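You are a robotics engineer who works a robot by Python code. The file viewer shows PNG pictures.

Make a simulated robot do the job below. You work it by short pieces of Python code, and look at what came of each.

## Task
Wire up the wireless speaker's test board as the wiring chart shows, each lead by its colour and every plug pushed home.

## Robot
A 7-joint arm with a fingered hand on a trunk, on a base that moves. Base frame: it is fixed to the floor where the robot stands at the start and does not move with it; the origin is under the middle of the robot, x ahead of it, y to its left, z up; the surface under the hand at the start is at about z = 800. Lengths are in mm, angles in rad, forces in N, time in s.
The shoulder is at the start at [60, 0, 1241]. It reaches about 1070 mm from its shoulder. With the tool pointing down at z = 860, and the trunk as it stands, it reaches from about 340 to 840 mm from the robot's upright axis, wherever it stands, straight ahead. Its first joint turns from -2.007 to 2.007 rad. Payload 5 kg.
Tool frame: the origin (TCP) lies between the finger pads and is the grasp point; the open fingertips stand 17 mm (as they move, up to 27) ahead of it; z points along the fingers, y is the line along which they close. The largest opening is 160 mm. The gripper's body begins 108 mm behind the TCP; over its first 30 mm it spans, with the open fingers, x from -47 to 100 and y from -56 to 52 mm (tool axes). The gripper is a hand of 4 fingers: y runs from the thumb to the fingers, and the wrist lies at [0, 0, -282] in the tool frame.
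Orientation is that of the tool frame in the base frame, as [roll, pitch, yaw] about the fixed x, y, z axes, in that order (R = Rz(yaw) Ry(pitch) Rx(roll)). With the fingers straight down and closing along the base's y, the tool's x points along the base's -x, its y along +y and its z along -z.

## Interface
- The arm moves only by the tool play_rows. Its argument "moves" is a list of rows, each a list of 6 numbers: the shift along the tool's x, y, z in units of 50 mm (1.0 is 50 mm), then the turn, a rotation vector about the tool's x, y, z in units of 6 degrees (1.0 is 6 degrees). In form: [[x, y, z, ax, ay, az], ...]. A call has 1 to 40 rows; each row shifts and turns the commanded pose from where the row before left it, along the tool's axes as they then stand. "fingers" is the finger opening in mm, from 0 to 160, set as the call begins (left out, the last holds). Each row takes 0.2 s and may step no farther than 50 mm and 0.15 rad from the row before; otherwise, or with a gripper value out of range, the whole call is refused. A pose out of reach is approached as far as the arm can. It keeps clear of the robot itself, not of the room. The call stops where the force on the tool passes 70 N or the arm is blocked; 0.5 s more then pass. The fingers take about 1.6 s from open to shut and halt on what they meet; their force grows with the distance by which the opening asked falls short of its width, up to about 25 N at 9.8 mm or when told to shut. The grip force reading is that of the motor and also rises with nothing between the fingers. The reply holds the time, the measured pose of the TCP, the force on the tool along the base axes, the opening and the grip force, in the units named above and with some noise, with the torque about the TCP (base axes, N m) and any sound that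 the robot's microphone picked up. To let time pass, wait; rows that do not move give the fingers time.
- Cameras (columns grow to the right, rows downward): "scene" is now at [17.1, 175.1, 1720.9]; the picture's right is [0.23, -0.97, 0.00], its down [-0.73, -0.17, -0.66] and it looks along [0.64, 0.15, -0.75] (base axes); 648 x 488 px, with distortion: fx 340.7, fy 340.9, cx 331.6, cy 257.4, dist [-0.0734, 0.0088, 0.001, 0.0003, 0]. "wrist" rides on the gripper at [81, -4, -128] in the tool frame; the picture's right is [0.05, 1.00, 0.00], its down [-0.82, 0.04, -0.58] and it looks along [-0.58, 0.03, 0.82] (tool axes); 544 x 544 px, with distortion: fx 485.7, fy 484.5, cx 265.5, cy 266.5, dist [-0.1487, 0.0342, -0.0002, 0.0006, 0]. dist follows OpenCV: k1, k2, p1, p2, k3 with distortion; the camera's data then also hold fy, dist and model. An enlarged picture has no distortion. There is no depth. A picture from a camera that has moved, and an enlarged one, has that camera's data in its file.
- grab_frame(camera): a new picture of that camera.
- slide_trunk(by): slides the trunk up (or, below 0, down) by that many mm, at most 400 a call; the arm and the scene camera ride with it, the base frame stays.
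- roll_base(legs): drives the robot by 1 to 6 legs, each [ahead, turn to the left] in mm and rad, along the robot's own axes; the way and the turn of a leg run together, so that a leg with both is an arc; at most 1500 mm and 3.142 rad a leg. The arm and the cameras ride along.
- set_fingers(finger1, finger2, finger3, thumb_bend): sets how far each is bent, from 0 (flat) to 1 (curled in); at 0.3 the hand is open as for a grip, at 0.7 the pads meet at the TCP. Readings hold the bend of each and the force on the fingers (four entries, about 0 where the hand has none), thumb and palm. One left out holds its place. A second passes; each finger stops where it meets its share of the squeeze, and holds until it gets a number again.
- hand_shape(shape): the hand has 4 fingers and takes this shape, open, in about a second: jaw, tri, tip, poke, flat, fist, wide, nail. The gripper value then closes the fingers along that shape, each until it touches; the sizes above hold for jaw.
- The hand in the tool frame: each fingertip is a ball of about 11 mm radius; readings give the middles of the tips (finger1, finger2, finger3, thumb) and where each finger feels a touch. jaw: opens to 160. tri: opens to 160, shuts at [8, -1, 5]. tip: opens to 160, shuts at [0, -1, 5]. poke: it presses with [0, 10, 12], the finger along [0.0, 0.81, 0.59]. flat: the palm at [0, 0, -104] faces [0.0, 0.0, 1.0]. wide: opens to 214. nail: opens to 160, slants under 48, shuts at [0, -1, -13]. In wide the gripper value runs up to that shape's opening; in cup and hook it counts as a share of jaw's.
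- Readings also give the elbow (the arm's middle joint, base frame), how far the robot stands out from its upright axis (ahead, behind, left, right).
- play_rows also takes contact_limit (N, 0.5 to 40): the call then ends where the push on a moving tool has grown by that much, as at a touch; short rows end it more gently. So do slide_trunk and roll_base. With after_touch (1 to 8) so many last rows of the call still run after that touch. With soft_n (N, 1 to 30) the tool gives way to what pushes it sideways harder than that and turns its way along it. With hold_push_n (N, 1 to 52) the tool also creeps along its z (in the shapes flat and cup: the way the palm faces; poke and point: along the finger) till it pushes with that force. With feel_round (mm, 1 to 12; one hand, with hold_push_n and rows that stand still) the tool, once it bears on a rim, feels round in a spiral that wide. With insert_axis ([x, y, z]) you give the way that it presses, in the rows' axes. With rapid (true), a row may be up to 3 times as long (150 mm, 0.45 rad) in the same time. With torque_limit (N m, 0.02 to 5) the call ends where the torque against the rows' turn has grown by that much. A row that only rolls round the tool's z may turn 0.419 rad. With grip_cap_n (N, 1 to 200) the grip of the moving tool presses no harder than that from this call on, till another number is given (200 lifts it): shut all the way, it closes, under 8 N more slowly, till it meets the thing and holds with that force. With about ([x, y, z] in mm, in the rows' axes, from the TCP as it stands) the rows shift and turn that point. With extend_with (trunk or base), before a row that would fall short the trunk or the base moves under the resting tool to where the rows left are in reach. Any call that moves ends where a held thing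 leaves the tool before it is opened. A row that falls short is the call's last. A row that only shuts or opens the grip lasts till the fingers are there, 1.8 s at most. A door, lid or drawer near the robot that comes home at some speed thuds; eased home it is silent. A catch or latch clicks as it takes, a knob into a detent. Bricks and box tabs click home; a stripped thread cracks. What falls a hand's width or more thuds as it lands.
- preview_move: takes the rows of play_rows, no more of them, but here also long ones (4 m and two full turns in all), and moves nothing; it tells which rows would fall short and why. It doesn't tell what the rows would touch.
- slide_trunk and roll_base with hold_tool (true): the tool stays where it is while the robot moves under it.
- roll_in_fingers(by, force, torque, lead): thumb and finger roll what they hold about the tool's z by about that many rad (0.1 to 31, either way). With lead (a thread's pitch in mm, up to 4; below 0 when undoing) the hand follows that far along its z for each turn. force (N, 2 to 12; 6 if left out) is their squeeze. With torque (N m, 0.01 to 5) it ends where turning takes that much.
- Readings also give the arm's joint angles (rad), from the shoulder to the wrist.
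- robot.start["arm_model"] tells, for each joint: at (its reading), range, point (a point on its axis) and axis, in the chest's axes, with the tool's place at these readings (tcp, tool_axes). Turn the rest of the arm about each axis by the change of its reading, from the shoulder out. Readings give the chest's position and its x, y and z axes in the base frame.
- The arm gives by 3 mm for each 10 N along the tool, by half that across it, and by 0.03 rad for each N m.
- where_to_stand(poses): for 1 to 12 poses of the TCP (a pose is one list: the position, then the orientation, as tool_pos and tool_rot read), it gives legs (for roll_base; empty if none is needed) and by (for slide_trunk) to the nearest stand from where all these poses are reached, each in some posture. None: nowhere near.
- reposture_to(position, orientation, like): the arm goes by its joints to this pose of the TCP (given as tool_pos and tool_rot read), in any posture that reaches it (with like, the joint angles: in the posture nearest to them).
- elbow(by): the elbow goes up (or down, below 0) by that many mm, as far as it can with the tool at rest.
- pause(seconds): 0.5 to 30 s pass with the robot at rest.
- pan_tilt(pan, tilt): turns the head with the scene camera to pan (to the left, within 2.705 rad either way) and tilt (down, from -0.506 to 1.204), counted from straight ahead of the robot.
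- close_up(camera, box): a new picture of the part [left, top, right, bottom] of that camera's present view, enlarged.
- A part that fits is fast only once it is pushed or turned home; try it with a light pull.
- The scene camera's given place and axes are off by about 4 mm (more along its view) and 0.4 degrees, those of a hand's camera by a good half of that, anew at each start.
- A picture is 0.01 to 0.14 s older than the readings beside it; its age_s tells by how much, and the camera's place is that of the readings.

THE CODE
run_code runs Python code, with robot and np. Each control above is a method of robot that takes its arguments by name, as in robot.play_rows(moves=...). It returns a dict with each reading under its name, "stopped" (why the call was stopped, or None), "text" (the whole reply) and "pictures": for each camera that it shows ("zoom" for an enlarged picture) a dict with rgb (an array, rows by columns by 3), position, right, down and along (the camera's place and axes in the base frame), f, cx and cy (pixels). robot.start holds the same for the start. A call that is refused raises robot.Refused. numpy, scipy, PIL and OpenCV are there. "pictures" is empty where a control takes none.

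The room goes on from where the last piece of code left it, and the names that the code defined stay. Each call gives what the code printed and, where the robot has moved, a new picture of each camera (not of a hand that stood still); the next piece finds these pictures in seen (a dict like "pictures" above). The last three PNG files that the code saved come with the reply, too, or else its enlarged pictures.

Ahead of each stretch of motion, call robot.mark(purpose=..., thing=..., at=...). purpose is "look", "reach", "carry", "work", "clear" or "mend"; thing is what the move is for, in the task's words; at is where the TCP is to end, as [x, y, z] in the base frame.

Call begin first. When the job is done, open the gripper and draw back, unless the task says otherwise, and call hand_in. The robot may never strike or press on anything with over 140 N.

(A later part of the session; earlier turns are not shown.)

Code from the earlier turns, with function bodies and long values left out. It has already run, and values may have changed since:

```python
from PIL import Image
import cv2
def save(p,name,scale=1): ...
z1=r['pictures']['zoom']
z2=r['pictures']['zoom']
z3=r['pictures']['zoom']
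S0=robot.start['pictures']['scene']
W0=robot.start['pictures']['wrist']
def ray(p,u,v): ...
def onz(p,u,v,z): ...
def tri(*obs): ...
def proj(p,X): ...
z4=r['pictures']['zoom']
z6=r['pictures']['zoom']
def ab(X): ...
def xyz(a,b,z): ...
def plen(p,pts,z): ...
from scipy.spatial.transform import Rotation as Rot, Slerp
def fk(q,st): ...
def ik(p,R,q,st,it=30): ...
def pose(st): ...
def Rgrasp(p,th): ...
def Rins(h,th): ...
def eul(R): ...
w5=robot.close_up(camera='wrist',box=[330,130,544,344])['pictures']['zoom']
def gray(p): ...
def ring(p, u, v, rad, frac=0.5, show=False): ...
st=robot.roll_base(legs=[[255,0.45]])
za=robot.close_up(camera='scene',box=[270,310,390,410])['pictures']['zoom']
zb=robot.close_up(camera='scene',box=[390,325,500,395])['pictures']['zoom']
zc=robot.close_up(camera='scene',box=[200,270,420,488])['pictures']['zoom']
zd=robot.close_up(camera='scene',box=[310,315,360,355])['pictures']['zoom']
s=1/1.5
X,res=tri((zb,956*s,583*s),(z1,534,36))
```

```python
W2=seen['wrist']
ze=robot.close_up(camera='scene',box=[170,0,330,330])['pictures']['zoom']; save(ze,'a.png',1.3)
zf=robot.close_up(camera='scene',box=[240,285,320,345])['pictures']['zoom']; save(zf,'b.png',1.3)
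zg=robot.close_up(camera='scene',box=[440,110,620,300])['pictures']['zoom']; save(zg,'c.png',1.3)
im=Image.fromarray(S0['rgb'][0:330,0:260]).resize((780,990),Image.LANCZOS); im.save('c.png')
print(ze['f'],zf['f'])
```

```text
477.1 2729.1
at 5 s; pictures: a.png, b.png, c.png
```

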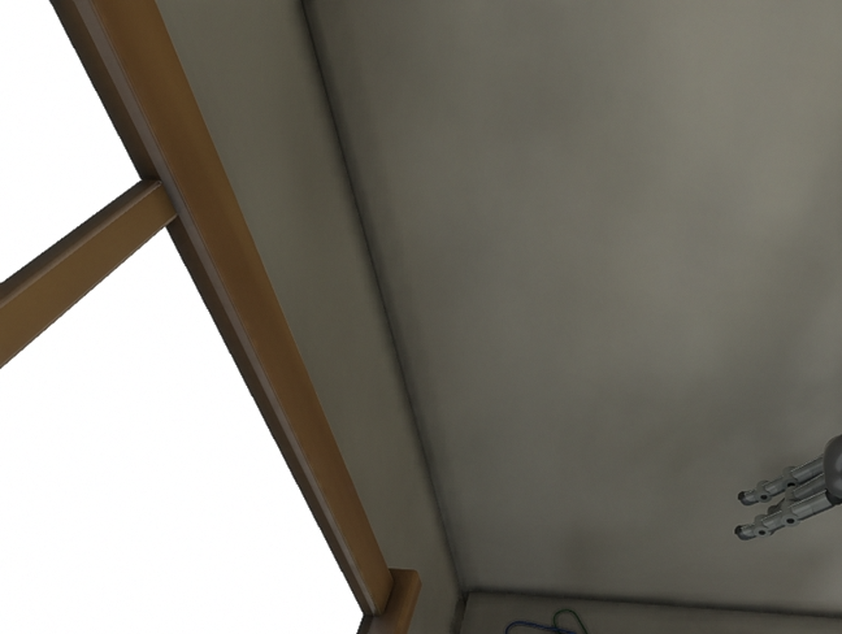

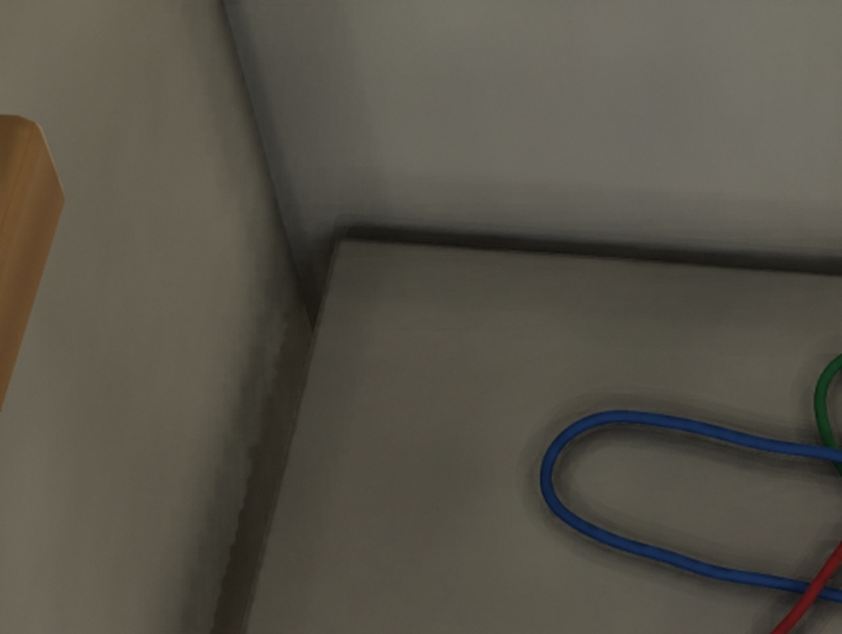

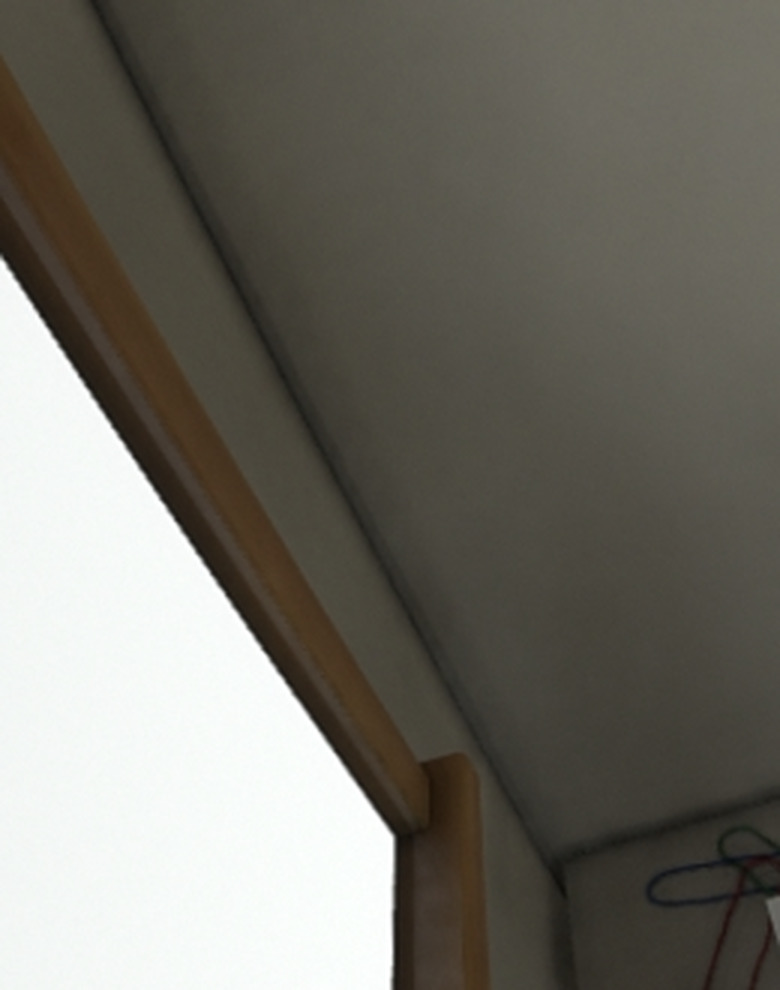

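```python
def line2d(p,u,v):
    o,d=ray(p,u,v);return ab(o)[:2],ab(d)[:2]/np.linalg.norm(d[:2])
A=[line2d(ze,u/1.3,v/1.3) for u,v in ((305,10),(378,290),(440,520))]+[line2d(zf,u/1.3,v/1.3) for u,v in ((228,10),(300,280))]
B=[line2d(S0,(u+.5)/3-.5,(v+.5)/3-.5) for u,v in ((100,10),(290,400),(450,690))]
for o1,d1 in A:
    out=[]
    for o2,d2 in B:
        t=np.linalg.solve(np.c_[d1,-d2],o2-o1);out.append(o1+t[0]*d1)
    print(out)
# where the scene rays cross candidate left-wall planes
for o1,d1 in (A[1],A[4],B[1]): print([ (a,round(float(o1[1]+(a-o1[0])*d1[1]/d1[0]))) for a in (-370,-380,-390,-400)])
print('table back edge from wrist',[ab(onz(W2,u,v,805)) for u,v in ((20,174),(270,147),(530,129))])
print(ab(onz(zf,341/1.3,240/1.3,805)))
```

```text
[array([-385.3,  938. ]), array([-394.2,  957.3]), array([-378.8,  923.9])]
[array([-382.9,  929.9]), array([-391.6,  948.8]), array([-376.5,  916.1])]
[array([-385.7,  939.4]), array([-394.7,  958.8]), array([-379.2,  925.3])]
[array([-395.3,  971. ]), array([-404.9,  992.1]), array([-388.3,  955.7])]
[array([-396.8,  976.2]), array([-406.6,  997.6]), array([-389.8,  960.7])]
[(-370, 902), (-380, 924), (-390, 945), (-400, 967)]
[(-370, 917), (-380, 939), (-390, 961), (-400, 983)]
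[(-370, 878), (-380, 911), (-390, 943), (-400, 976)]
table back edge from wrist [array([508.3, 927.8, 805. ]), array([212.1, 925.9, 805. ]), array([-80.7, 924.2, 805. ])]
[-353.7  921.1  805. ]
at 5 s; pictures: none, as the robot has not moved
```

```python
from scipy.interpolate import PchipInterpolator
from scipy.spatial.transform import RotationSpline
ZT=805.
def path(way,start=None,v=42.,w=0.13,ease=True):
    p0,R0=start if start is not None else pose(st)
    P=np.array([p0]+[np.array(x[0],float) for x in way]);Rs=Rot.from_matrix([R0]+[x[1] for x in way])
    seg=np.maximum(np.linalg.norm(np.diff(P,axis=0),axis=1)/v,(Rs[:-1].inv()*Rs[1:]).magnitude()/w)+1e-6
    T=np.r_[0,np.cumsum(seg)];tt=np.linspace(0,T[-1],600)
    PP=PchipInterpolator(T,P)(tt) if len(T)>2 else P[0]+np.outer(tt/T[-1],P[1]-P[0])
    Q=Rs.as_quat()
    for i in range(1,len(Q)):
        if Q[i]@Q[i-1]<0:Q[i]*=-1
    RR=Rot.from_quat(PchipInterpolator(T,Q)(tt)) if len(T)>2 else Slerp(T,Rs)(tt)
    c=np.r_[0,np.cumsum(np.maximum(np.linalg.norm(np.diff(PP,axis=0),axis=1)/v,(RR[:-1].inv()*RR[1:]).magnitude()/w)+1e-9)]
    n=max(int(np.ceil(c[-1]+(1.0 if ease and c[-1]>1.5 else 0))),1)
    wts=np.ones(n)
    if ease and n>2: wts[0]=wts[-1]=0.5
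    cs=np.cumsum(wts)/wts.sum()*c[-1];ti=np.clip(np.interp(cs,c,tt),0,T[-1])
    Pn=np.array([np.interp(ti,tt,PP[:,k]) for k in range(3)]).T;Rn=Slerp(tt,RR)(ti).as_matrix()
    rows=[];p,R=p0,R0
    for pn,rn in zip(Pn,Rn):
        rows.append([*(R.T@(pn-p)/50),*(Rot.from_matrix(R.T@rn).as_rotvec()/np.radians(6))]);p,R=pn,rn
    return [[float(x) for x in r_] for r_ in rows],list(zip(Pn,Rn))
def boxd(x,lo,hi):
    d=np.maximum(np.array(lo)-x,x-np.array(hi));return np.linalg.norm(np.maximum(d,0))+min(d.max(),0)
BOX=dict(bat=((93,687,800),(160,822,872)),rec=((166,687,800),(224,780,862)),amp=((234,685,800),(388,785,870)),fins=((250,744,800),(375,785,880)),woofer=((402,687,800),(512,830,890)),tweeter=((524,687,800),(585,800,877)),board=((78,675,800),(605,858,820)),sill=((-400,-500,1110),(-325,725,1175)))
def obst(x):
    x=ab(x);o=dict(table=x[2]-ZT if x[1]>410 else 999,back=932-x[1],left=x[0]+378)
    for k,(lo,hi) in BOX.items():o[k]=boxd(x,lo,hi)
    u=np.array([157,258.])/302;rel=np.array([x[1]-443,x[2]-803]);y=np.array([x[0],rel@u,rel@np.array([u[1],-u[0]])])
    o['chart']=boxd(y,(-146,0,-3),(282,305,5))
    return o
def body(p,R,pts=None,gap=30):
    g=gap/2+11
    L=[('f2',(0,g,5.5),11),('th',(0,-g,4),11),('f2m',(0,g+30,-40),14),('thm',(0,-g-30,-40),15),('thm',(0,-48,-80),16),('cam',(81,-4,-128),20),('hand',(0,0,-145),55),('hand',(0,0,-200),45)]
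    for sx,nm in((30,'f1'),(-30,'f3')):
        for t in (0,.25,.5,.75,1):L.append((nm,(sx,122-71*t,-12-100*t),11 if t==0 else 14))
    L+=[('palm',(sx,sy,-125),18) for sx in(-30,30) for sy in(-38,36)]
    out=[(n,p+R@np.array(c,float),r_) for n,c,r_ in L]
    if pts is not None:
        for t in np.linspace(0,1,8): out.append(('fore',pts[3]+(pts[5]-pts[3])*t,59));out.append(('upper',pts[1]+(pts[3]-pts[1])*t,75))
    return out
def check(poses,gap=30,top=6,s=None,q=None):
    s=s or st;q=np.array(s['joint angles'] if q is None else q);best={};emax=0
    for i,(p,R) in enumerate(poses):
        q,e=ik(p,R,q,s);emax=max(emax,e);pts=fk(q,s)[2]
        for n,c,r_ in body(p,R,pts,gap):
            for k,d in obst(c).items():
                if d-r_<best.get((n,k),(1e9,))[0]:best[(n,k)]=(round(float(d-r_),1),i)
    print(len(poses),'rows; ikerr',round(emax,4),'q',np.round(q,2).tolist(),'elbow',ab(pts[3]));print('  ',sorted([(v,k) for k,v in best.items()])[:top]);return q
def brief(s):
    p,R=pose(s);print('t',s['time'],'stop',s['stopped'],'abz',ab(p),'F',s['wrist_force'],'M',s['moment'],'gap',s['finger_gap'],'grip',s['gripper_force'],'ff',s['finger forces']);print('  tips',s['fingertips'],'q',s['joint angles'],'elbow',ab(s['elbow']))
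    for l in s['text'].split('\n'):
        if l.split(':')[0] not in robot.start and l.strip():print('  >>',l)
def play(rows,**kw):
    global st
    for i in range(0,len(rows),40):
        st=robot.play_rows(moves=rows[i:i+40],**kw);brief(st)
        if st['stopped']:break
    return st
def Rg(p,th,phi):
    p=np.array(p,float);p[2]=0;p/=np.linalg.norm(p);R=Rgrasp(p,th)
    for sg in(1,-1):
        R2=Rot.from_rotvec(p*np.radians(phi)*sg).as_matrix()@R
        if R2[2,1]>=0:return R2
PIN=np.array([0,0,5.])
s=1/1.5
tip=onz(za,130*s,610*s,ZT+7);front=onz(za,168*s,545*s,ZT+8);rear=onz(za,206*s,488*s,ZT+8);boot=onz(za,218*s,470*s,ZT+8)
pd=(tip-boot)/np.linalg.norm(tip-boot);G=front-17*pd;print(ab(G),ab(pd*100),np.linalg.norm(front-rear))
R1=Rg(pd,50,5.5);Pg=np.r_[G[:2],ZT+12.5]-R1@PIN
Rm=Slerp([0,1],Rot.from_matrix([pose(st)[1],R1]))(0.6).as_matrix()
rows,ps=path([(xyz(-90,745,1130),Rm),(Pg+[0,0,170],R1),(Pg+[0,0,75],R1)]);q=check(ps)
check(path([(Pg,R1)],start=ps[-1])[1],q=q,top=10)
print(robot.preview_move(moves=rows)['text'])
```

```text
[-246.5  663.6  813.3] [-39.4 -91.9  -1.5] 27.94895488274767
17 rows; ikerr 0.0 q [-0.37, 1.37, 0.28, 1.28, -0.0, 1.36, -1.5] elbow [   2.8  670.1 1390.9]
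   [((-1.3, 11), ('f1', 'sill')), ((-0.5, 8), ('fore', 'back')), ((9.4, 14), ('f1', 'left')), ((20.6, 14), ('f3', 'left')), ((49.1, 6), ('hand', 'back')), ((53.3, 11), ('f3', 'sill'))]
3 rows; ikerr 0.0001 q [-0.39, 1.56, 0.27, 1.1, -0.02, 1.37, -1.53] elbow [  -5.6  668.4 1318.7]
   [((-0.4, 2), ('th', 'table')), ((1.2, 2), ('f3', 'table')), ((3.7, 2), ('f2', 'table')), ((9.4, 0), ('f1', 'left')), ((14.5, 0), ('fore', 'back')), ((20.6, 0), ('f3', 'left')), ((20.9, 2), ('thm', 'table')), ((32.7, 2), ('f2m', 'table')), ((46.9, 2), ('f1', 'table')), ((51.2, 2), ('palm', 'table'))]
every row is in reach
fingertips at the last pose, as now bent (base frame): [[387.0, 691.0, 937.0], [398.0, 664.0, 899.0], [424.0, 702.0, 891.0], [432.0, 485.0, 883.0]]
at 5 s; pictures: scene, wrist
```

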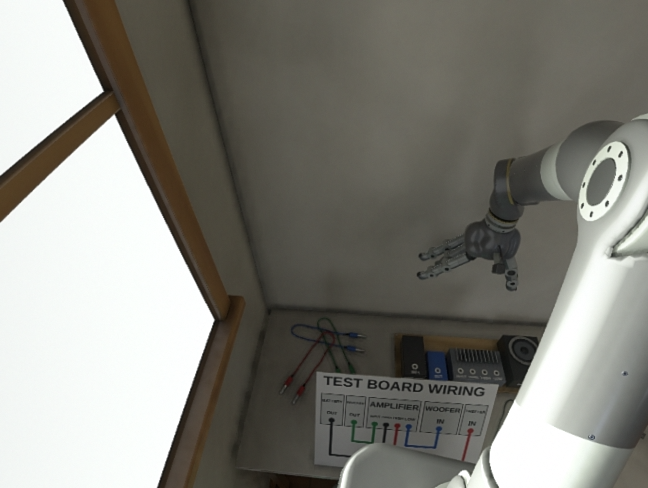

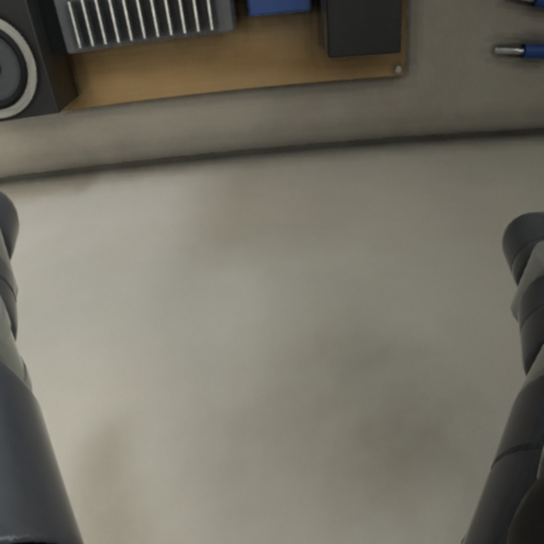

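```python
def sl(Ra,Rb,t): return Slerp([0,1],Rot.from_matrix([Ra,Rb]))(t).as_matrix()
R0=pose(st)[1]
rows,ps=path([(xyz(20,730,1150),sl(R0,R1,.4)),(xyz(-150,675,1050),sl(R0,R1,.8)),(xyz(-225,660,940),R1),(Pg+[0,0,65],R1)]);q=check(ps)
ok=True
for p,R in ps:
    for n,c,r_ in body(p,R):
        if min(obst(c).values())-r_<5: ok=False
print(ok)
if ok:
    robot.mark(purpose='reach',thing='red lead, first plug',at=list(Pg))
    play(rows,fingers=30)
    g1=robot.close_up(camera='wrist',box=[170,30,370,230])['pictures']['zoom']; save(g1,'a.png')
```

```text
16 rows; ikerr 0.0001 q [-0.36, 1.4, 0.29, 1.26, -0.01, 1.36, -1.5] elbow [   3.4  671.1 1381.2]
   [((9.4, 15), ('f1', 'left')), ((14.5, 15), ('fore', 'back')), ((20.6, 15), ('f3', 'left')), ((46.7, 10), ('f1', 'sill')), ((49.9, 10), ('th', 'chart')), ((54.8, 11), ('thm', 'chart'))]
True
t 8.8 stop None abz [-246.7  668.7  883.9] F [-0.3, 0.8, 0.3] M [-0.01, 0.0, -0.03] gap 29.7 grip 0.1 ff [0.0, 0.0, 0.1, 0.0, 0.0, 0.1]
  tips [[30.2, 124.5, -14.9], [0.1, 24.4, 6.6], [-30.3, 123.7, -14.6], [-0.1, -28.3, 3.9]] q [-0.365, 1.398, 0.288, 1.255, -0.019, 1.363, -1.491] elbow [   2.3  670.3 1378.6]
  >> joints allow a turn about the tool's z of: [5.411, -1.92]
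at 9 s; pictures: scene, wrist, a.png
```

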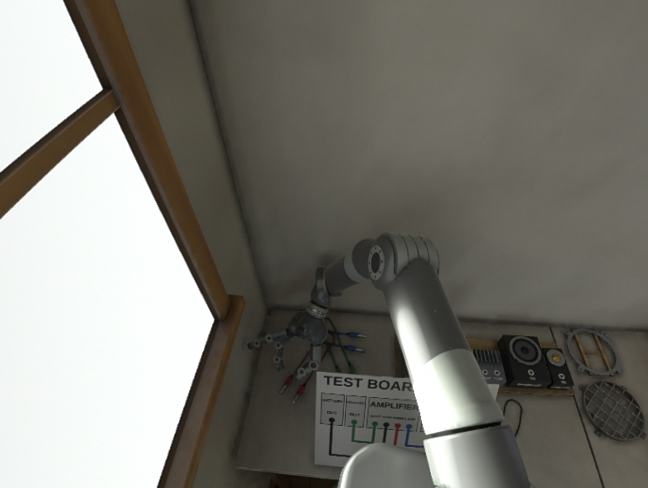

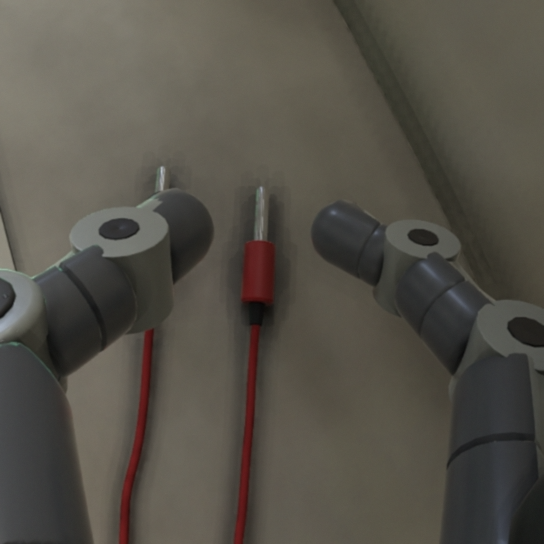

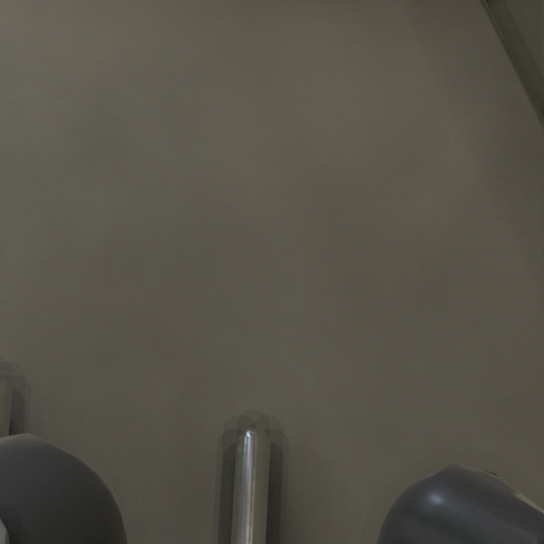

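```python
g1=robot.close_up(camera='wrist',box=[170,160,350,340])['pictures']['zoom']; save(g1,'a.png',2)
g2=robot.close_up(camera='wrist',box=[130,130,400,400])['pictures']['zoom']
def overlay(p,name,pts=(),circ=(),lines=(),scale=2):
    im=cv2.resize(np.asarray(p['rgb']).astype(np.uint8),None,fx=scale,fy=scale,interpolation=cv2.INTER_CUBIC)
    f=lambda X:tuple(int(round(x*16)) for x in ((proj(p,X)+.5)*scale-.5))
    for X in pts: cv2.circle(im,f(X),32,(255,255,0),-1,cv2.LINE_AA,4)
    for X,r_ in circ:
        d=np.array(X)-p['position'];n=d/np.linalg.norm(d);u=np.cross(n,p['right']);u/=np.linalg.norm(u);v=np.cross(n,u)
        for t in np.linspace(0,2*np.pi,60):cv2.circle(im,f(X+r_*(u*np.cos(t)+v*np.sin(t))),12,(0,255,255),-1,cv2.LINE_AA,4)
    for L in lines:
        for A_,B_ in zip(L[:-1],L[1:]):cv2.line(im,f(A_),f(B_),(0,255,0),1,cv2.LINE_AA,4)
    Image.fromarray(im).save(name)
p,R=pose(st);T=np.array(st['fingertips'])
overlay(g2,'b.png',circ=[(p+R@T[1],11),(p+R@T[3],11)])
zh=robot.close_up(camera='scene',box=[230,290,350,410])['pictures']['zoom']; save(zh,'c.png',1.5)
print(g1['position'],R.T@(g1['position']-p),g1['f'])
```

```text
[ 465.5  566.4 1027.7] [  82.3   -5.9 -127.4] 1447.1
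at 9 s; pictures: a.png, b.png, c.png
```

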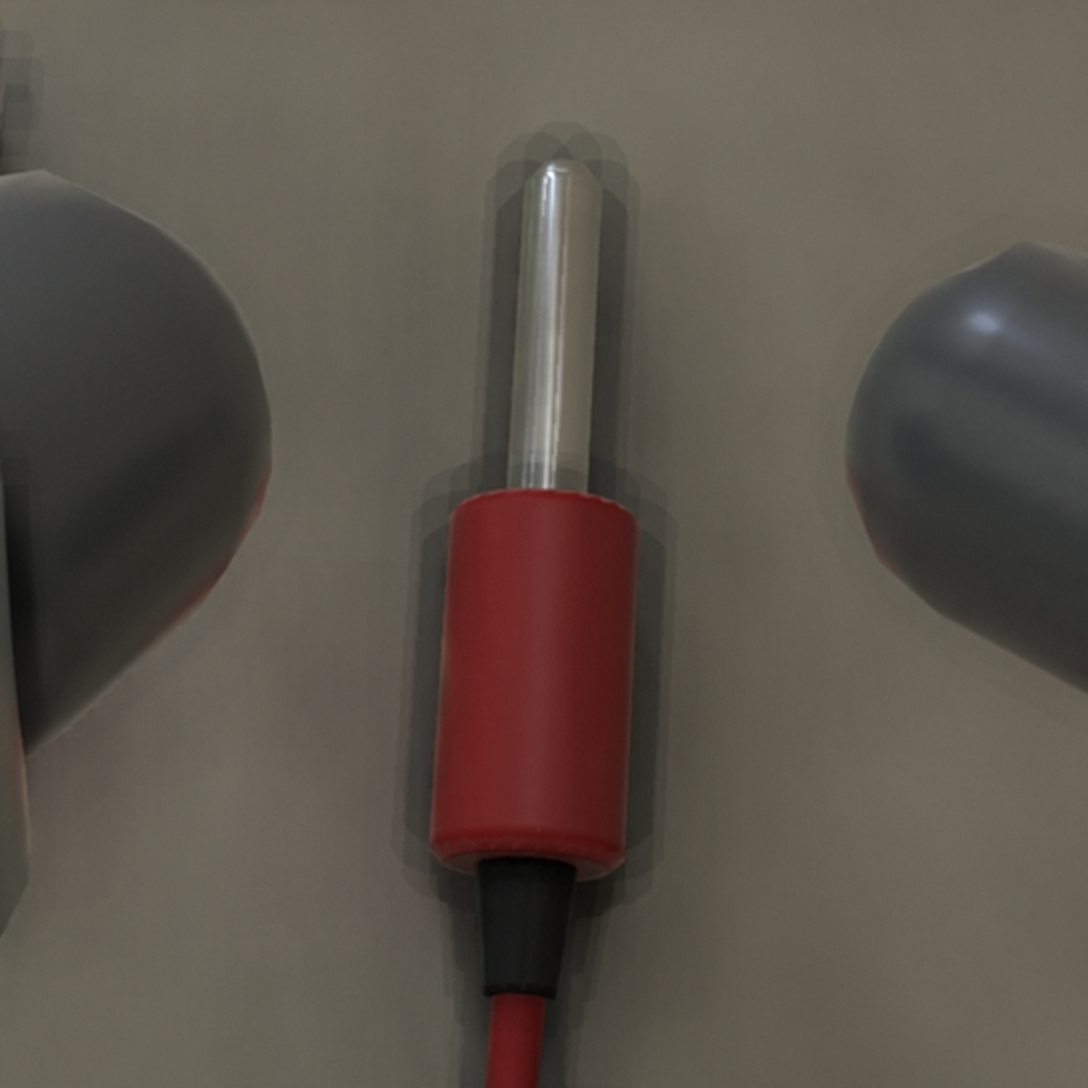

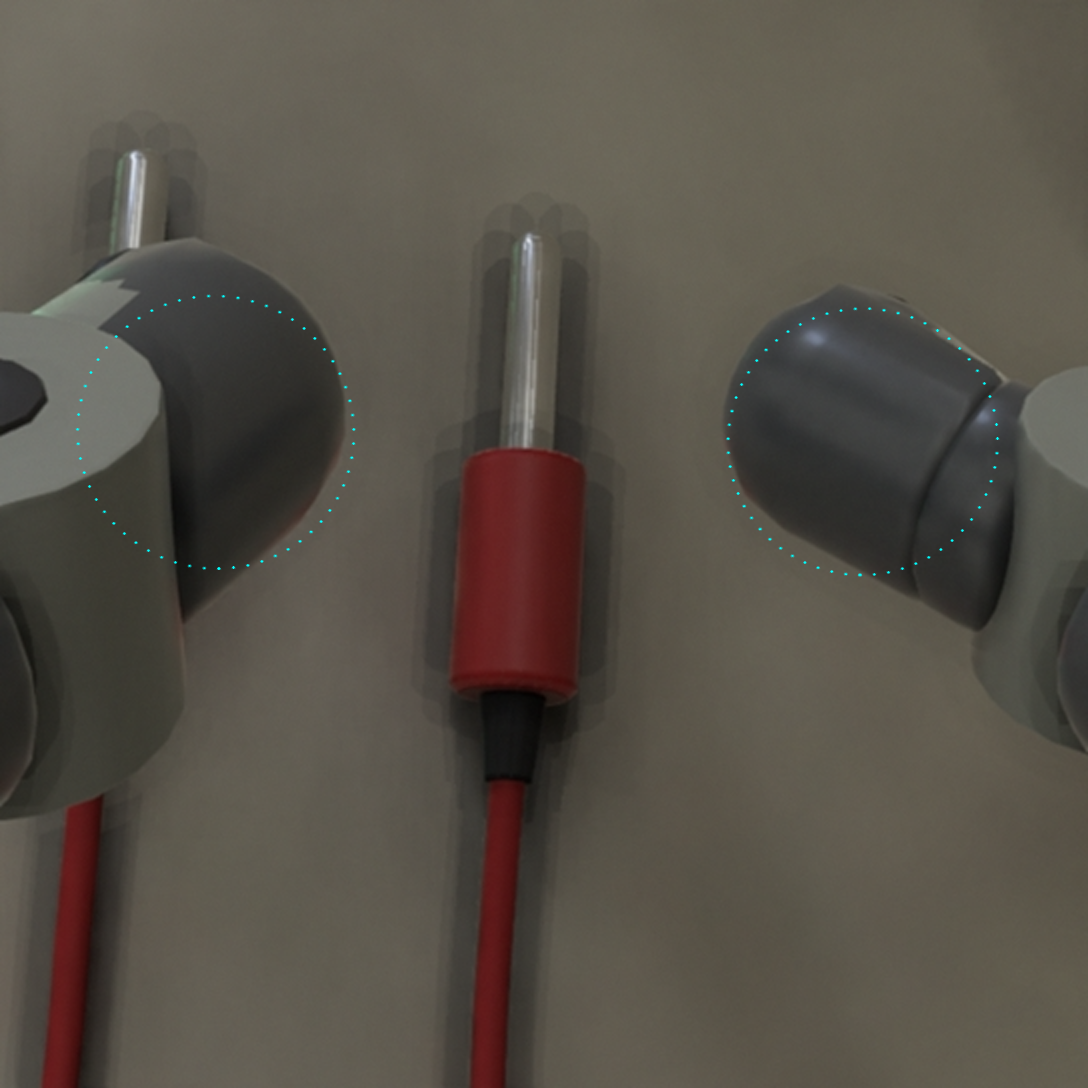

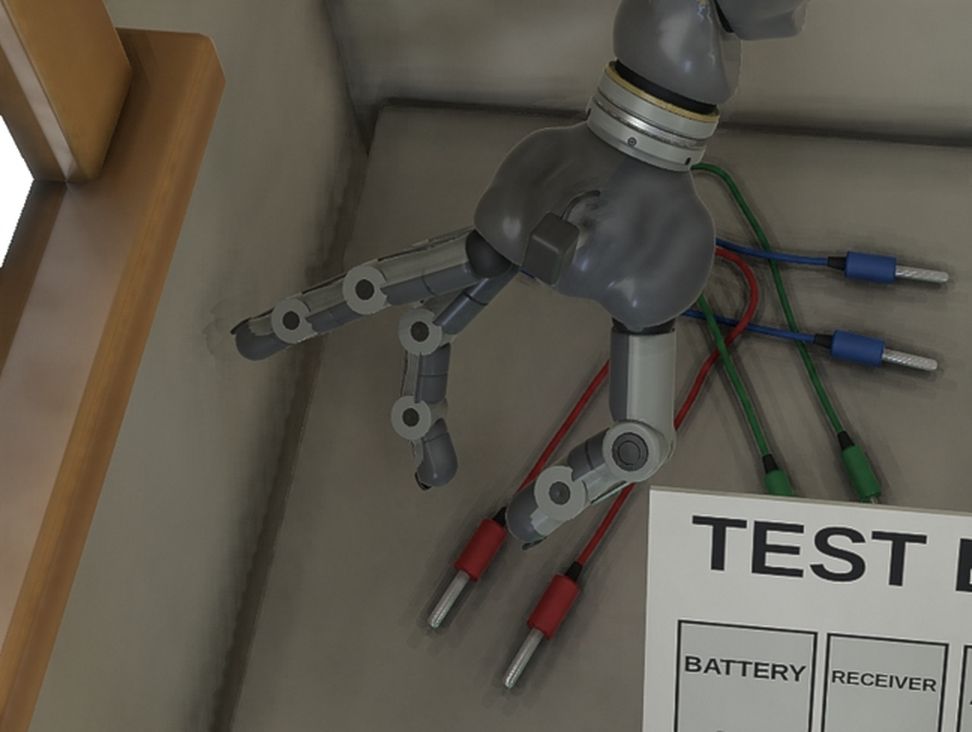

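```python
def px(u,v,s=2): return ((u+.5)/s-.5,(v+.5)/s-.5)
r=robot.close_up(camera='wrist',box=[170,160,350,340]); print([k for k in r.keys()]); print(r['text'])
gg=r['pictures']['zoom']; print(gg['position'],g1['position'],g2['position'],seen['wrist']['position'])
for z in (807,812,817):
    fr=onz(g1,*px(544.5,517),z);re=onz(g1,*px(528,853),z);tp=onz(g1,*px(563,158),z-1)
    print(z,ab(fr),ab(re),np.linalg.norm(fr-re),np.linalg.norm(tp-fr),'dia',np.linalg.norm(onz(g1,*px(431,848),z)-onz(g1,*px(625,858),z)),np.degrees(np.arctan2(*(fr-re)[1::-1])),np.degrees(np.arctan2(*(tp-re)[1::-1])))
print(np.degrees(np.arctan2(pd[1],pd[0])),ab(front))
```

```text
['stopped', 'text', '2.98 times; it has an f, cx and cy of its own', 'pictures']
2.98 times; it has an f, cx and cy of its own
[ 465.5  566.4 1027.7] [ 465.5  566.4 1027.7] [ 465.5  566.4 1027.7] [ 465.5  566.4 1027.7]
807 [-261.   648.3  807. ] [-249.9  673.3  807. ] 27.40265118353563 31.709289601372124 dia 15.207021527935613 -170.11141327151404 -170.28575384884692
812 [-259.9  649.5  812. ] [-249.  674.  812.] 26.781838968231224 31.00195772262431 dia 14.86250359572149 -170.11141327151412 -170.28813201444532
817 [-258.8  650.7  817. ] [-248.2  674.6  817. ] 26.161026752926837 30.29464285055968 dia 14.517985663507247 -170.11141327151398 -170.2906221384179
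-169.39777243511531 [-253.2  648.   813. ]
at 9 s; pictures: 040_zoom.png
```

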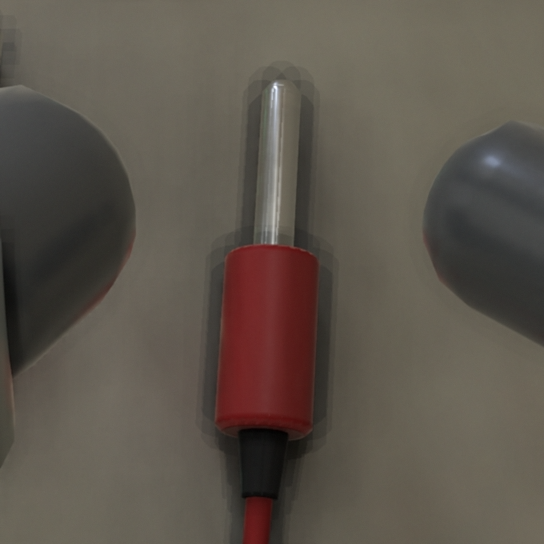

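```python
def camR(p): 
    M=np.c_[p['right'],p['down'],p['along']];U,_,V=np.linalg.svd(M);return U@V
p0,R0=pose(robot.start)
MR=R0.T@camR(W0);MP=np.array([81.4,-4.2,-128.])
def toolpose(pic):
    R=camR(pic)@MR.T;return np.array(pic['position'])-R@MP,R
CMD=ps[-1]
pc,Rc=toolpose(g1);print(ab(pc),ab(CMD[0]),np.degrees(Rot.from_matrix(Rc.T@CMD[1]).as_rotvec()))
def go(way,v=42.,w=0.13,ease=True,tail=0,**kw):
    global CMD
    rows,ps=path(way,start=CMD,v=v,w=w,ease=ease)
    play(rows+[[0]*6]*tail,**kw)
    CMD=pose(st) if st['stopped'] else ps[-1]
    return st
def plan(way,v=42.,w=0.13,**kw): return check(path(way,start=CMD,v=v,w=w)[1],**kw)
fr=onz(g1,*px(544.5,517),812);re=onz(g1,*px(528,853),812);pd=(fr-re)/np.linalg.norm(fr-re)
R1=Rg(pd,50,5.5);PIN=np.array([0,-1.5,5.3])
G=fr-16.5*pd;Pg=np.r_[G[:2],ZT+12.5]-R1@PIN
print(ab(Pg));plan([(Pg+[0,0,18],R1)],gap=22)
go([(Pg+[0,0,18],R1)],v=25,fingers=23)
g3=robot.close_up(camera='wrist',box=[170,160,350,340])['pictures']['zoom']; save(g3,'a.png',2)
```

```text
[-245.9  666.9  884.2] [-244.7  667.   885.7] [-0.  -0.1 -0.1]
[-252.6  668.8  821. ]
2 rows; ikerr 0.0 q [-0.38, 1.51, 0.28, 1.15, -0.01, 1.35, -1.5] elbow [  -4.6  671.8 1335.8]
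   [((2.0, 1), ('f1', 'left')), ((13.6, 1), ('f3', 'left')), ((14.1, 1), ('fore', 'back')), ((18.4, 1), ('th', 'table')), ((19.5, 1), ('f3', 'table')), ((21.6, 1), ('f2', 'table'))]
t 9.8 stop None abz [-253.8  671.1  838.7] F [-0.4, -0.4, 0.2] M [-0.03, 0.02, 0.01] gap 22.3 grip 0.1 ff [0.0, 0.0, 0.0, 0.0, 0.0, 0.0]
  tips [[29.6, 120.0, -11.4], [-0.1, 21.4, 7.2], [-30.0, 120.2, -10.5], [-0.2, -24.1, 4.3]] q [-0.386, 1.518, 0.286, 1.127, -0.028, 1.368, -1.491] elbow [  -7.8  669.3 1331.1]
  >> joints allow a turn about the tool's z of: [5.236, -1.92]
at 10 s; pictures: scene, wrist, a.png
```

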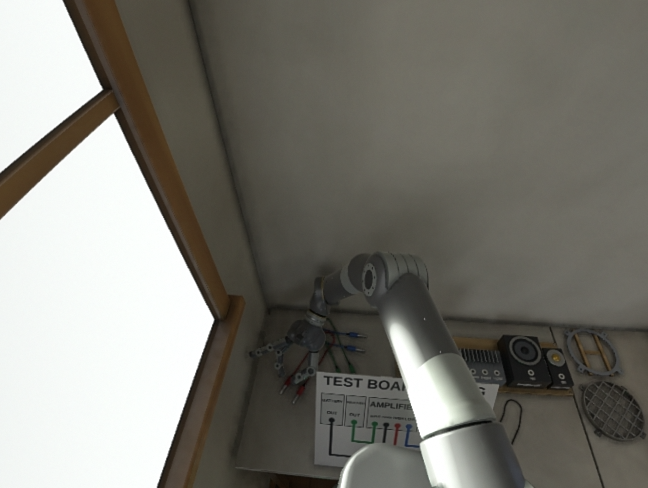

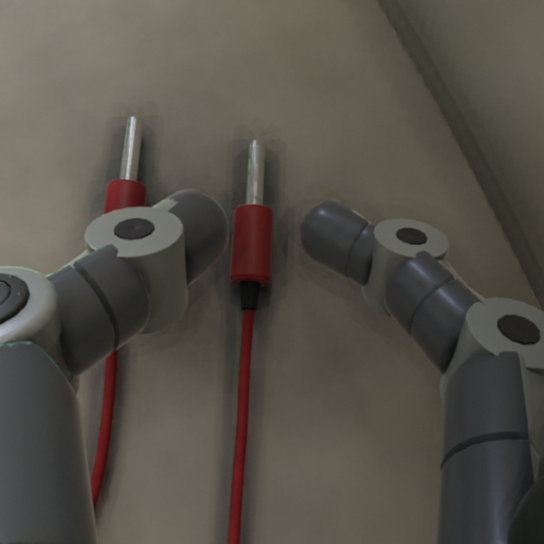

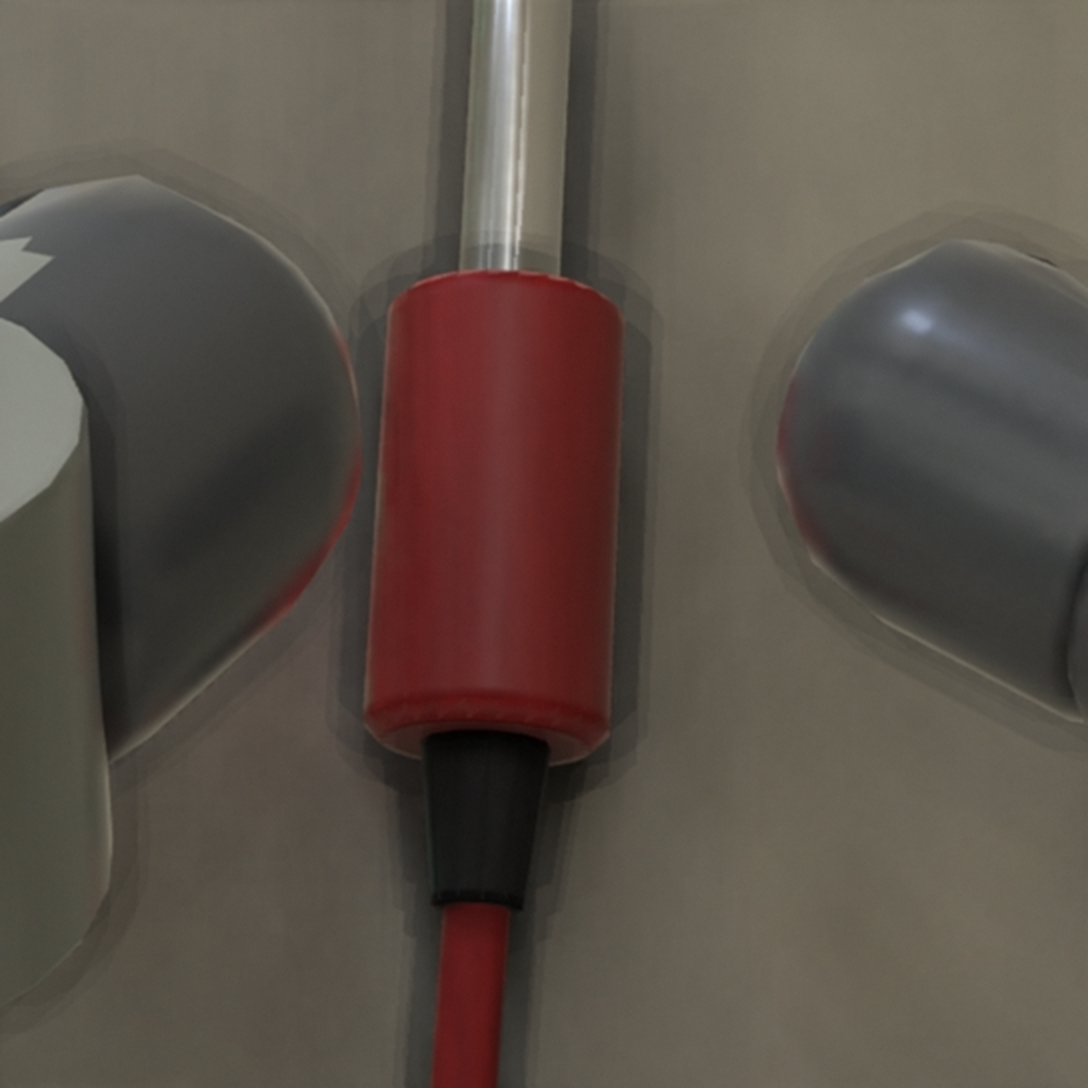

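```python
pc,Rc=toolpose(g3);print(ab(pc),ab(CMD[0]),np.degrees(Rot.from_matrix(Rc.T@CMD[1]).as_rotvec()))
for z in (802,807,812,817):
    o=[]
    for g,(fl,frr,rl,rr) in ((g1,((452,512),(637,522),(431,848),(625,858))),(g3,((389,312),(624,324),(365,717),(610,730)))):
        P=[onz(g,*px(*x),z) for x in(fl,frr,rl,rr)]
        o+=[ab((P[0]+P[1])/2),round(np.linalg.norm(P[0]-P[1]),2),round(np.linalg.norm(P[2]-P[3]),2),round(np.linalg.norm(P[0]+P[1]-P[2]-P[3])/2,2)]
    print(z,*o)
print(tri((g1,*px(520,996)),(g3,*px(477,905))))
print(tri((g1,*px(563,158)),(seen['wrist'],256,139)))
```

```text
[-254.3  669.2  837.4] [-252.6  668.8  839. ] [-0.3 -0.2 -0. ]
802 [-262.2  647.1  802. ] 15.3 15.55 28.02 [-262.8  647.1  802. ] 15.63 15.68 27.57
807 [-261.1  648.3  807. ] 14.96 15.21 27.4 [-261.6  648.7  807. ] 15.19 15.25 26.8
812 [-259.9  649.5  812. ] 14.62 14.86 26.78 [-260.4  650.3  812. ] 14.75 14.81 26.03
817 [-258.8  650.7  817. ] 14.28 14.52 26.16 [-259.2  651.9  817. ] 14.32 14.37 25.26
(array([430.7, 584.7, 805.1]), [0.3, 0.3])
(array([363.2, 572.5, 808.9]), [0.1, 0.1])
at 10 s; pictures: none, as the robot has not moved
```

```python
def sync():
    global CMD
    CMD=toolpose(robot.grab_frame(camera='wrist')['pictures']['wrist']);return CMD
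sync()
fr=onz(g3,*px(506.5,318),810);G=fr-16.5*pd;Pg=np.r_[G[:2],ZT+12.5]-R1@PIN
go([(Pg+[0,0,6],R1)],v=15)
go([(Pg+[0,0,-7],R1)],v=1.6,ease=False,contact_limit=2.5)
print(ab(sync()[0]),ab(Pg))
g4=robot.close_up(camera='wrist',box=[170,130,350,310])['pictures']['zoom']; save(g4,'a.png',2)
```

```text
t 10.5 stop None abz [-253.6  671.2  827.4] F [0.8, -0.1, 0.0] M [-0.01, 0.0, -0.01] gap 23.1 grip 0.1 ff [0.1, 0.0, 0.0, 0.1, 0.0, 0.0]
  tips [[29.7, 122.8, -13.8], [-0.3, 21.8, 5.8], [-29.9, 124.1, -12.7], [-0.2, -24.1, 4.3]] q [-0.382, 1.543, 0.288, 1.11, -0.023, 1.356, -1.494] elbow [  -3.1  670.6 1321.4]
  >> joints allow a turn about the tool's z of: [5.236, -1.92]
t 12.4 stop stopped in row 7: the force on the tool changed by as much as was asked; the commanded pose now lies on the row's line, as far along as the tool got abz [-253.7  669.9  820.6] F [0.0, -0.2, 1.5] M [-0.06, 0.04, 0.01] gap 22.9 grip 0.0 ff [0.0, 0.0, 0.1, 0.0, 1.6, 0.1]
  tips [[29.7, 122.8, -13.8], [-0.3, 21.8, 5.8], [-29.9, 124.1, -12.7], [-0.2, -24.1, 4.3]] q [-0.386, 1.56, 0.288, 1.093, -0.026, 1.358, -1.496] elbow [  -4.3  669.7 1317.5]
  >> touch: [-, -, -, [-7.6, -27.2, 18.6]]
  >> joints allow a turn about the tool's z of: [5.061, -1.92]
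  >> stopped in row 7: the force on the tool changed by as much as was asked; the commanded pose now lies on the row's line, as far along as the tool got
[-253.6  669.7  819.2] [-253.6  668.9  821. ]
at 12 s; pictures: scene, wrist, a.png
```

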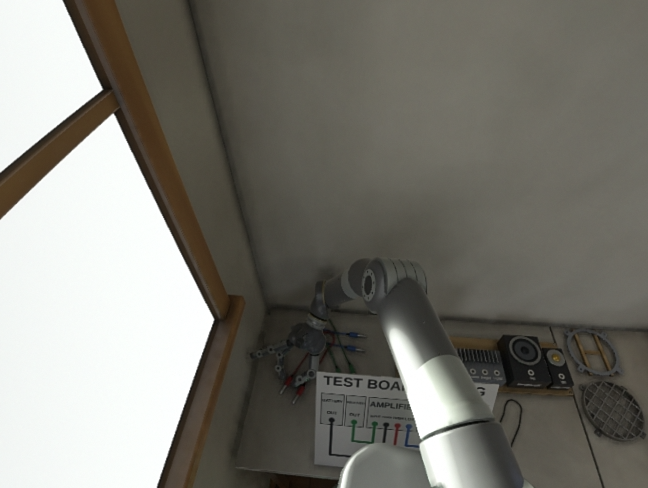

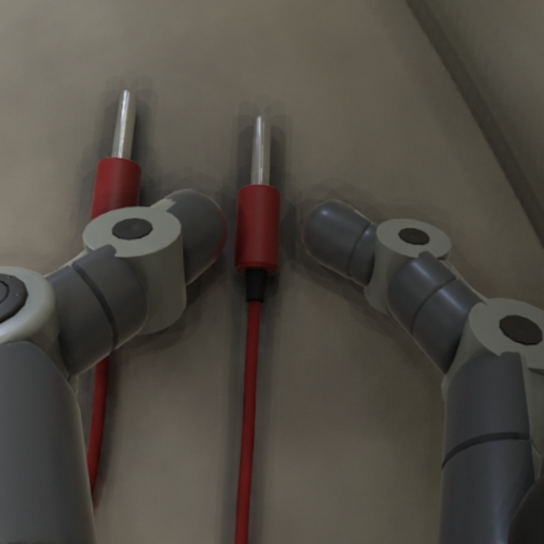

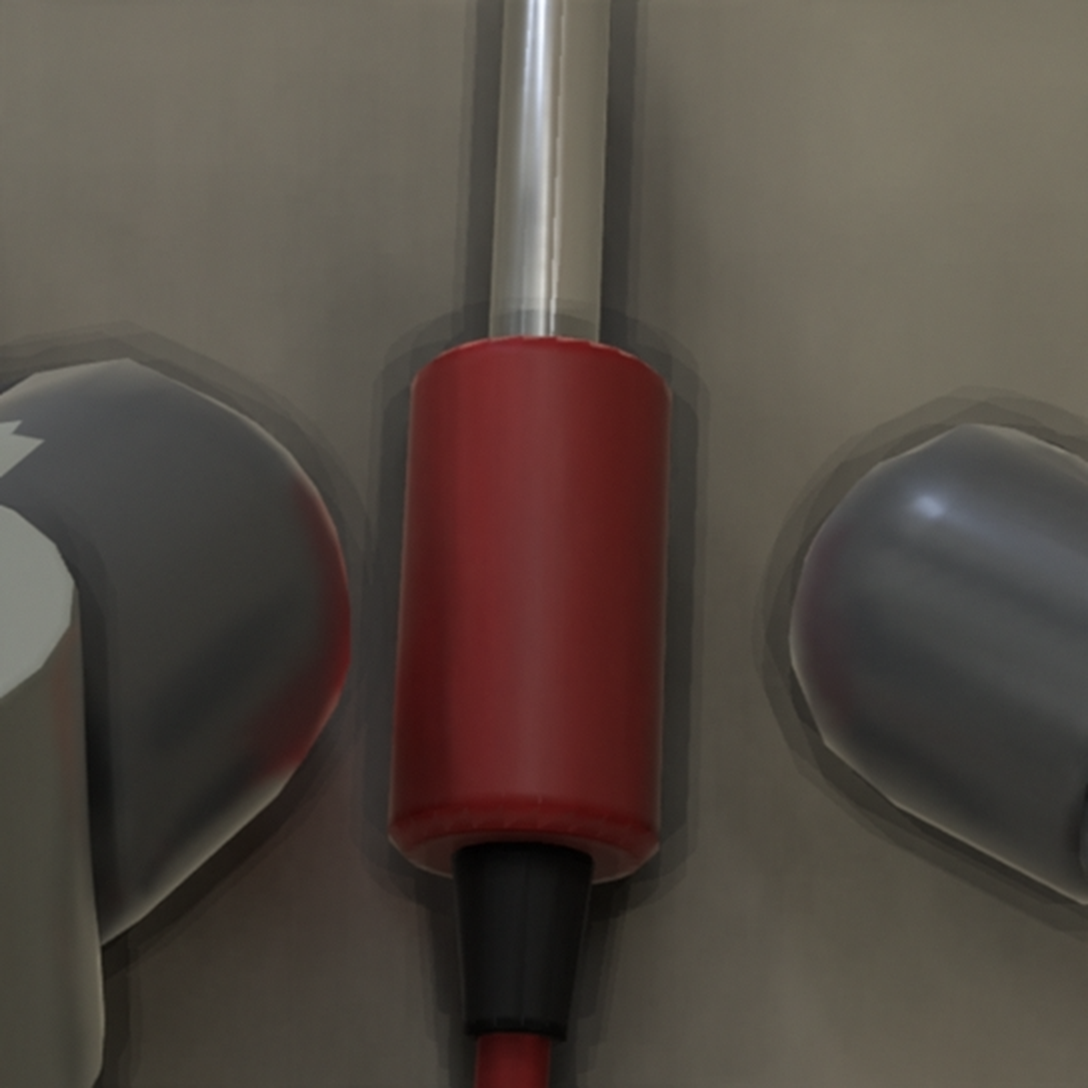

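```python
ZT=800.5
pc,Rc=CMD
tc=pc+Rc@np.array([-7.6,-27.2,18.6]);R2=Rg(pd,50,3.0)
pn=tc-R2@np.array([-7.6,-27.2,18.6])+[0,0,-0.5]
go([(pn,R2)],v=3,w=0.03)
play([[0]*6]*4,fingers=0)
g5=robot.close_up(camera='wrist',box=[170,130,350,310])['pictures']['zoom']; save(g5,'a.png',2)
```

```text
t 13.2 stop None abz [-254.1  670.7  819.8] F [0.7, 0.8, 2.0] M [-0.11, 0.0, 0.06] gap 22.9 grip 0.0 ff [0.1, 0.0, 0.0, 0.1, 2.4, 0.1]
  tips [[29.7, 122.8, -13.8], [-0.3, 21.8, 5.8], [-29.9, 124.1, -12.7], [-0.2, -24.1, 4.3]] q [-0.408, 1.569, 0.271, 1.059, -0.042, 1.395, -1.461] elbow [ -13.2  664.8 1311.9]
  >> touch: [-, -, -, [-7.9, -27.0, 19.0]]
  >> joints allow a turn about the tool's z of: [5.061, -1.92]
t 15.3 stop None abz [-254.6  672.   821.8] F [-1.1, -0.2, 10.1] M [0.36, 0.01, -0.02] gap 5.4 grip 24.9 ff [0.1, 15.7, 3.5, 0.1, 18.1, 0.0]
  tips [[30.0, 103.4, 1.0], [-0.4, 6.4, 4.0], [-30.4, 109.6, -2.4], [-0.1, -10.9, 0.9]] q [-0.403, 1.56, 0.276, 1.072, -0.037, 1.384, -1.468] elbow [  -9.6  666.1 1315.6]
  >> mean force: [-0.34, -0.17, 5.14]
  >> touch: [-, [-6.0, 2.5, 13.7], [-37.2, 109.4, 3.3], [-6.1, -9.0, 11.8]]
  >> joints allow a turn about the tool's z of: [5.061, -1.92]
at 15 s; pictures: scene, wrist, a.png
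```

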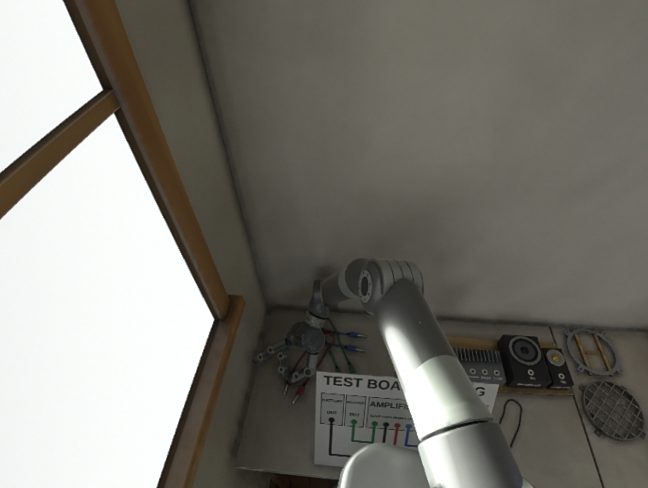

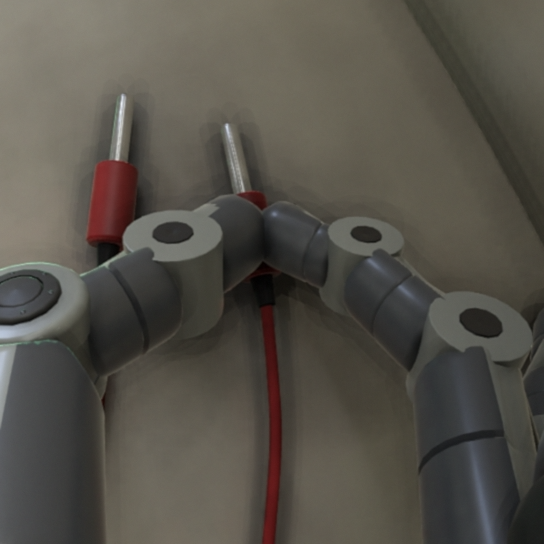

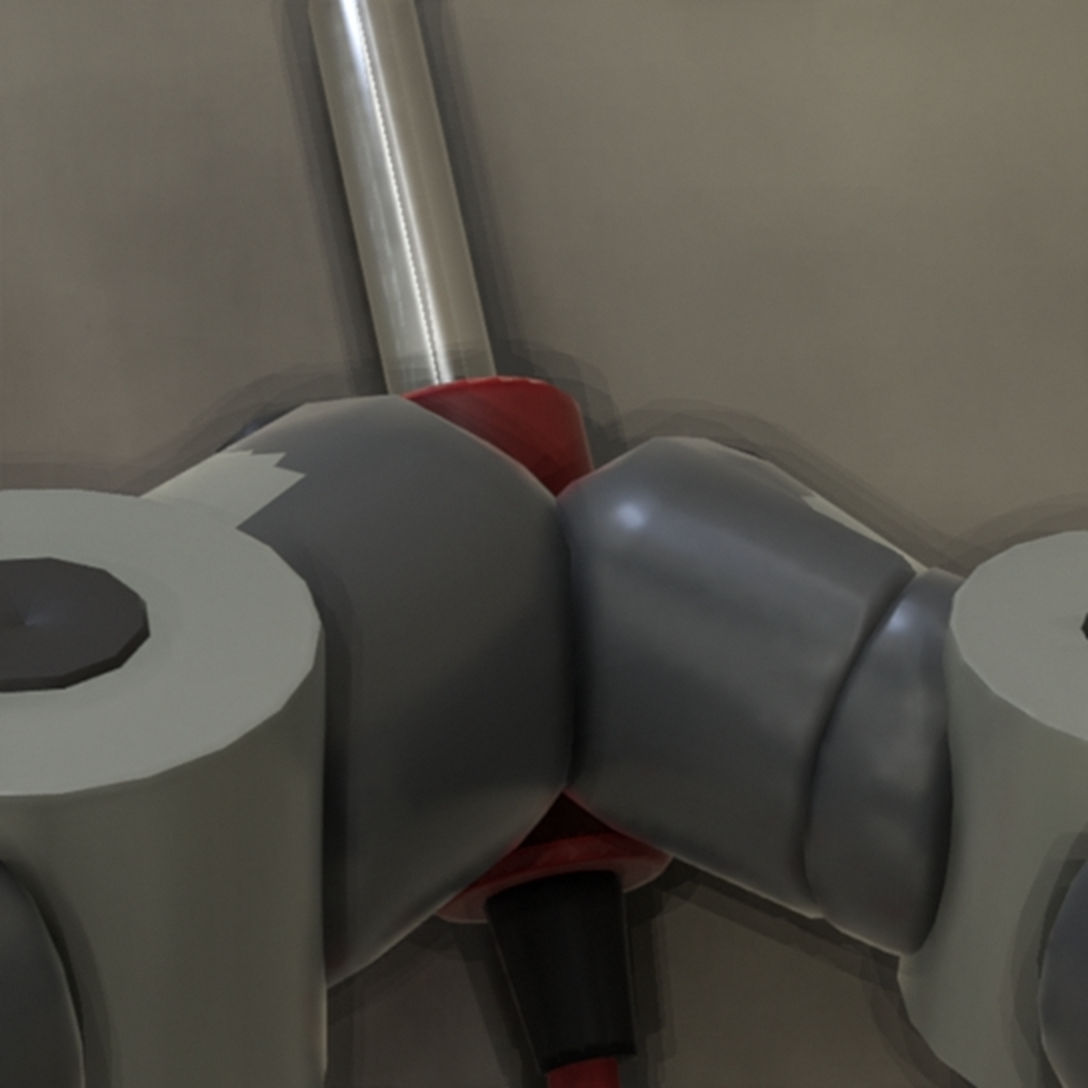

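```python
sync()
robot.mark(purpose='carry',thing='red lead, first plug',at=list(xyz(554,712,890)))
go([(CMD[0]+[0,0,32],CMD[1])],v=8)
g6=robot.close_up(camera='wrist',box=[150,100,370,320])['pictures']['zoom']; save(g6,'a.png',2)
zh=robot.close_up(camera='scene',box=[255,345,325,405])['pictures']['zoom']; save(zh,'c.png',1.5)
```

```text
t 16.6 stop stopped in row 5: the held thing left the tool; the commanded pose is now the measured one abz [-253.7  670.6  833.5] F [-0.2, 0.0, 0.8] M [0.0, -0.01, 0.01] gap 0.0 grip 12.4 ff [0.0, 0.0, 0.0, 0.1, 0.1, 0.0]
  tips [[29.9, 124.3, -14.0], [0.5, 7.0, 6.1], [-30.1, 123.9, -14.2], [0.5, -12.5, 3.9]] q [-0.401, 1.527, 0.276, 1.108, -0.035, 1.377, -1.454] elbow [  -9.8  667.4 1332.4]
  >> joints allow a turn about the tool's z of: [5.061, -1.92]
  >> stopped in row 5: the held thing left the tool; the commanded pose is now the measured one
at 17 s; pictures: scene, wrist, a.png, c.png
```

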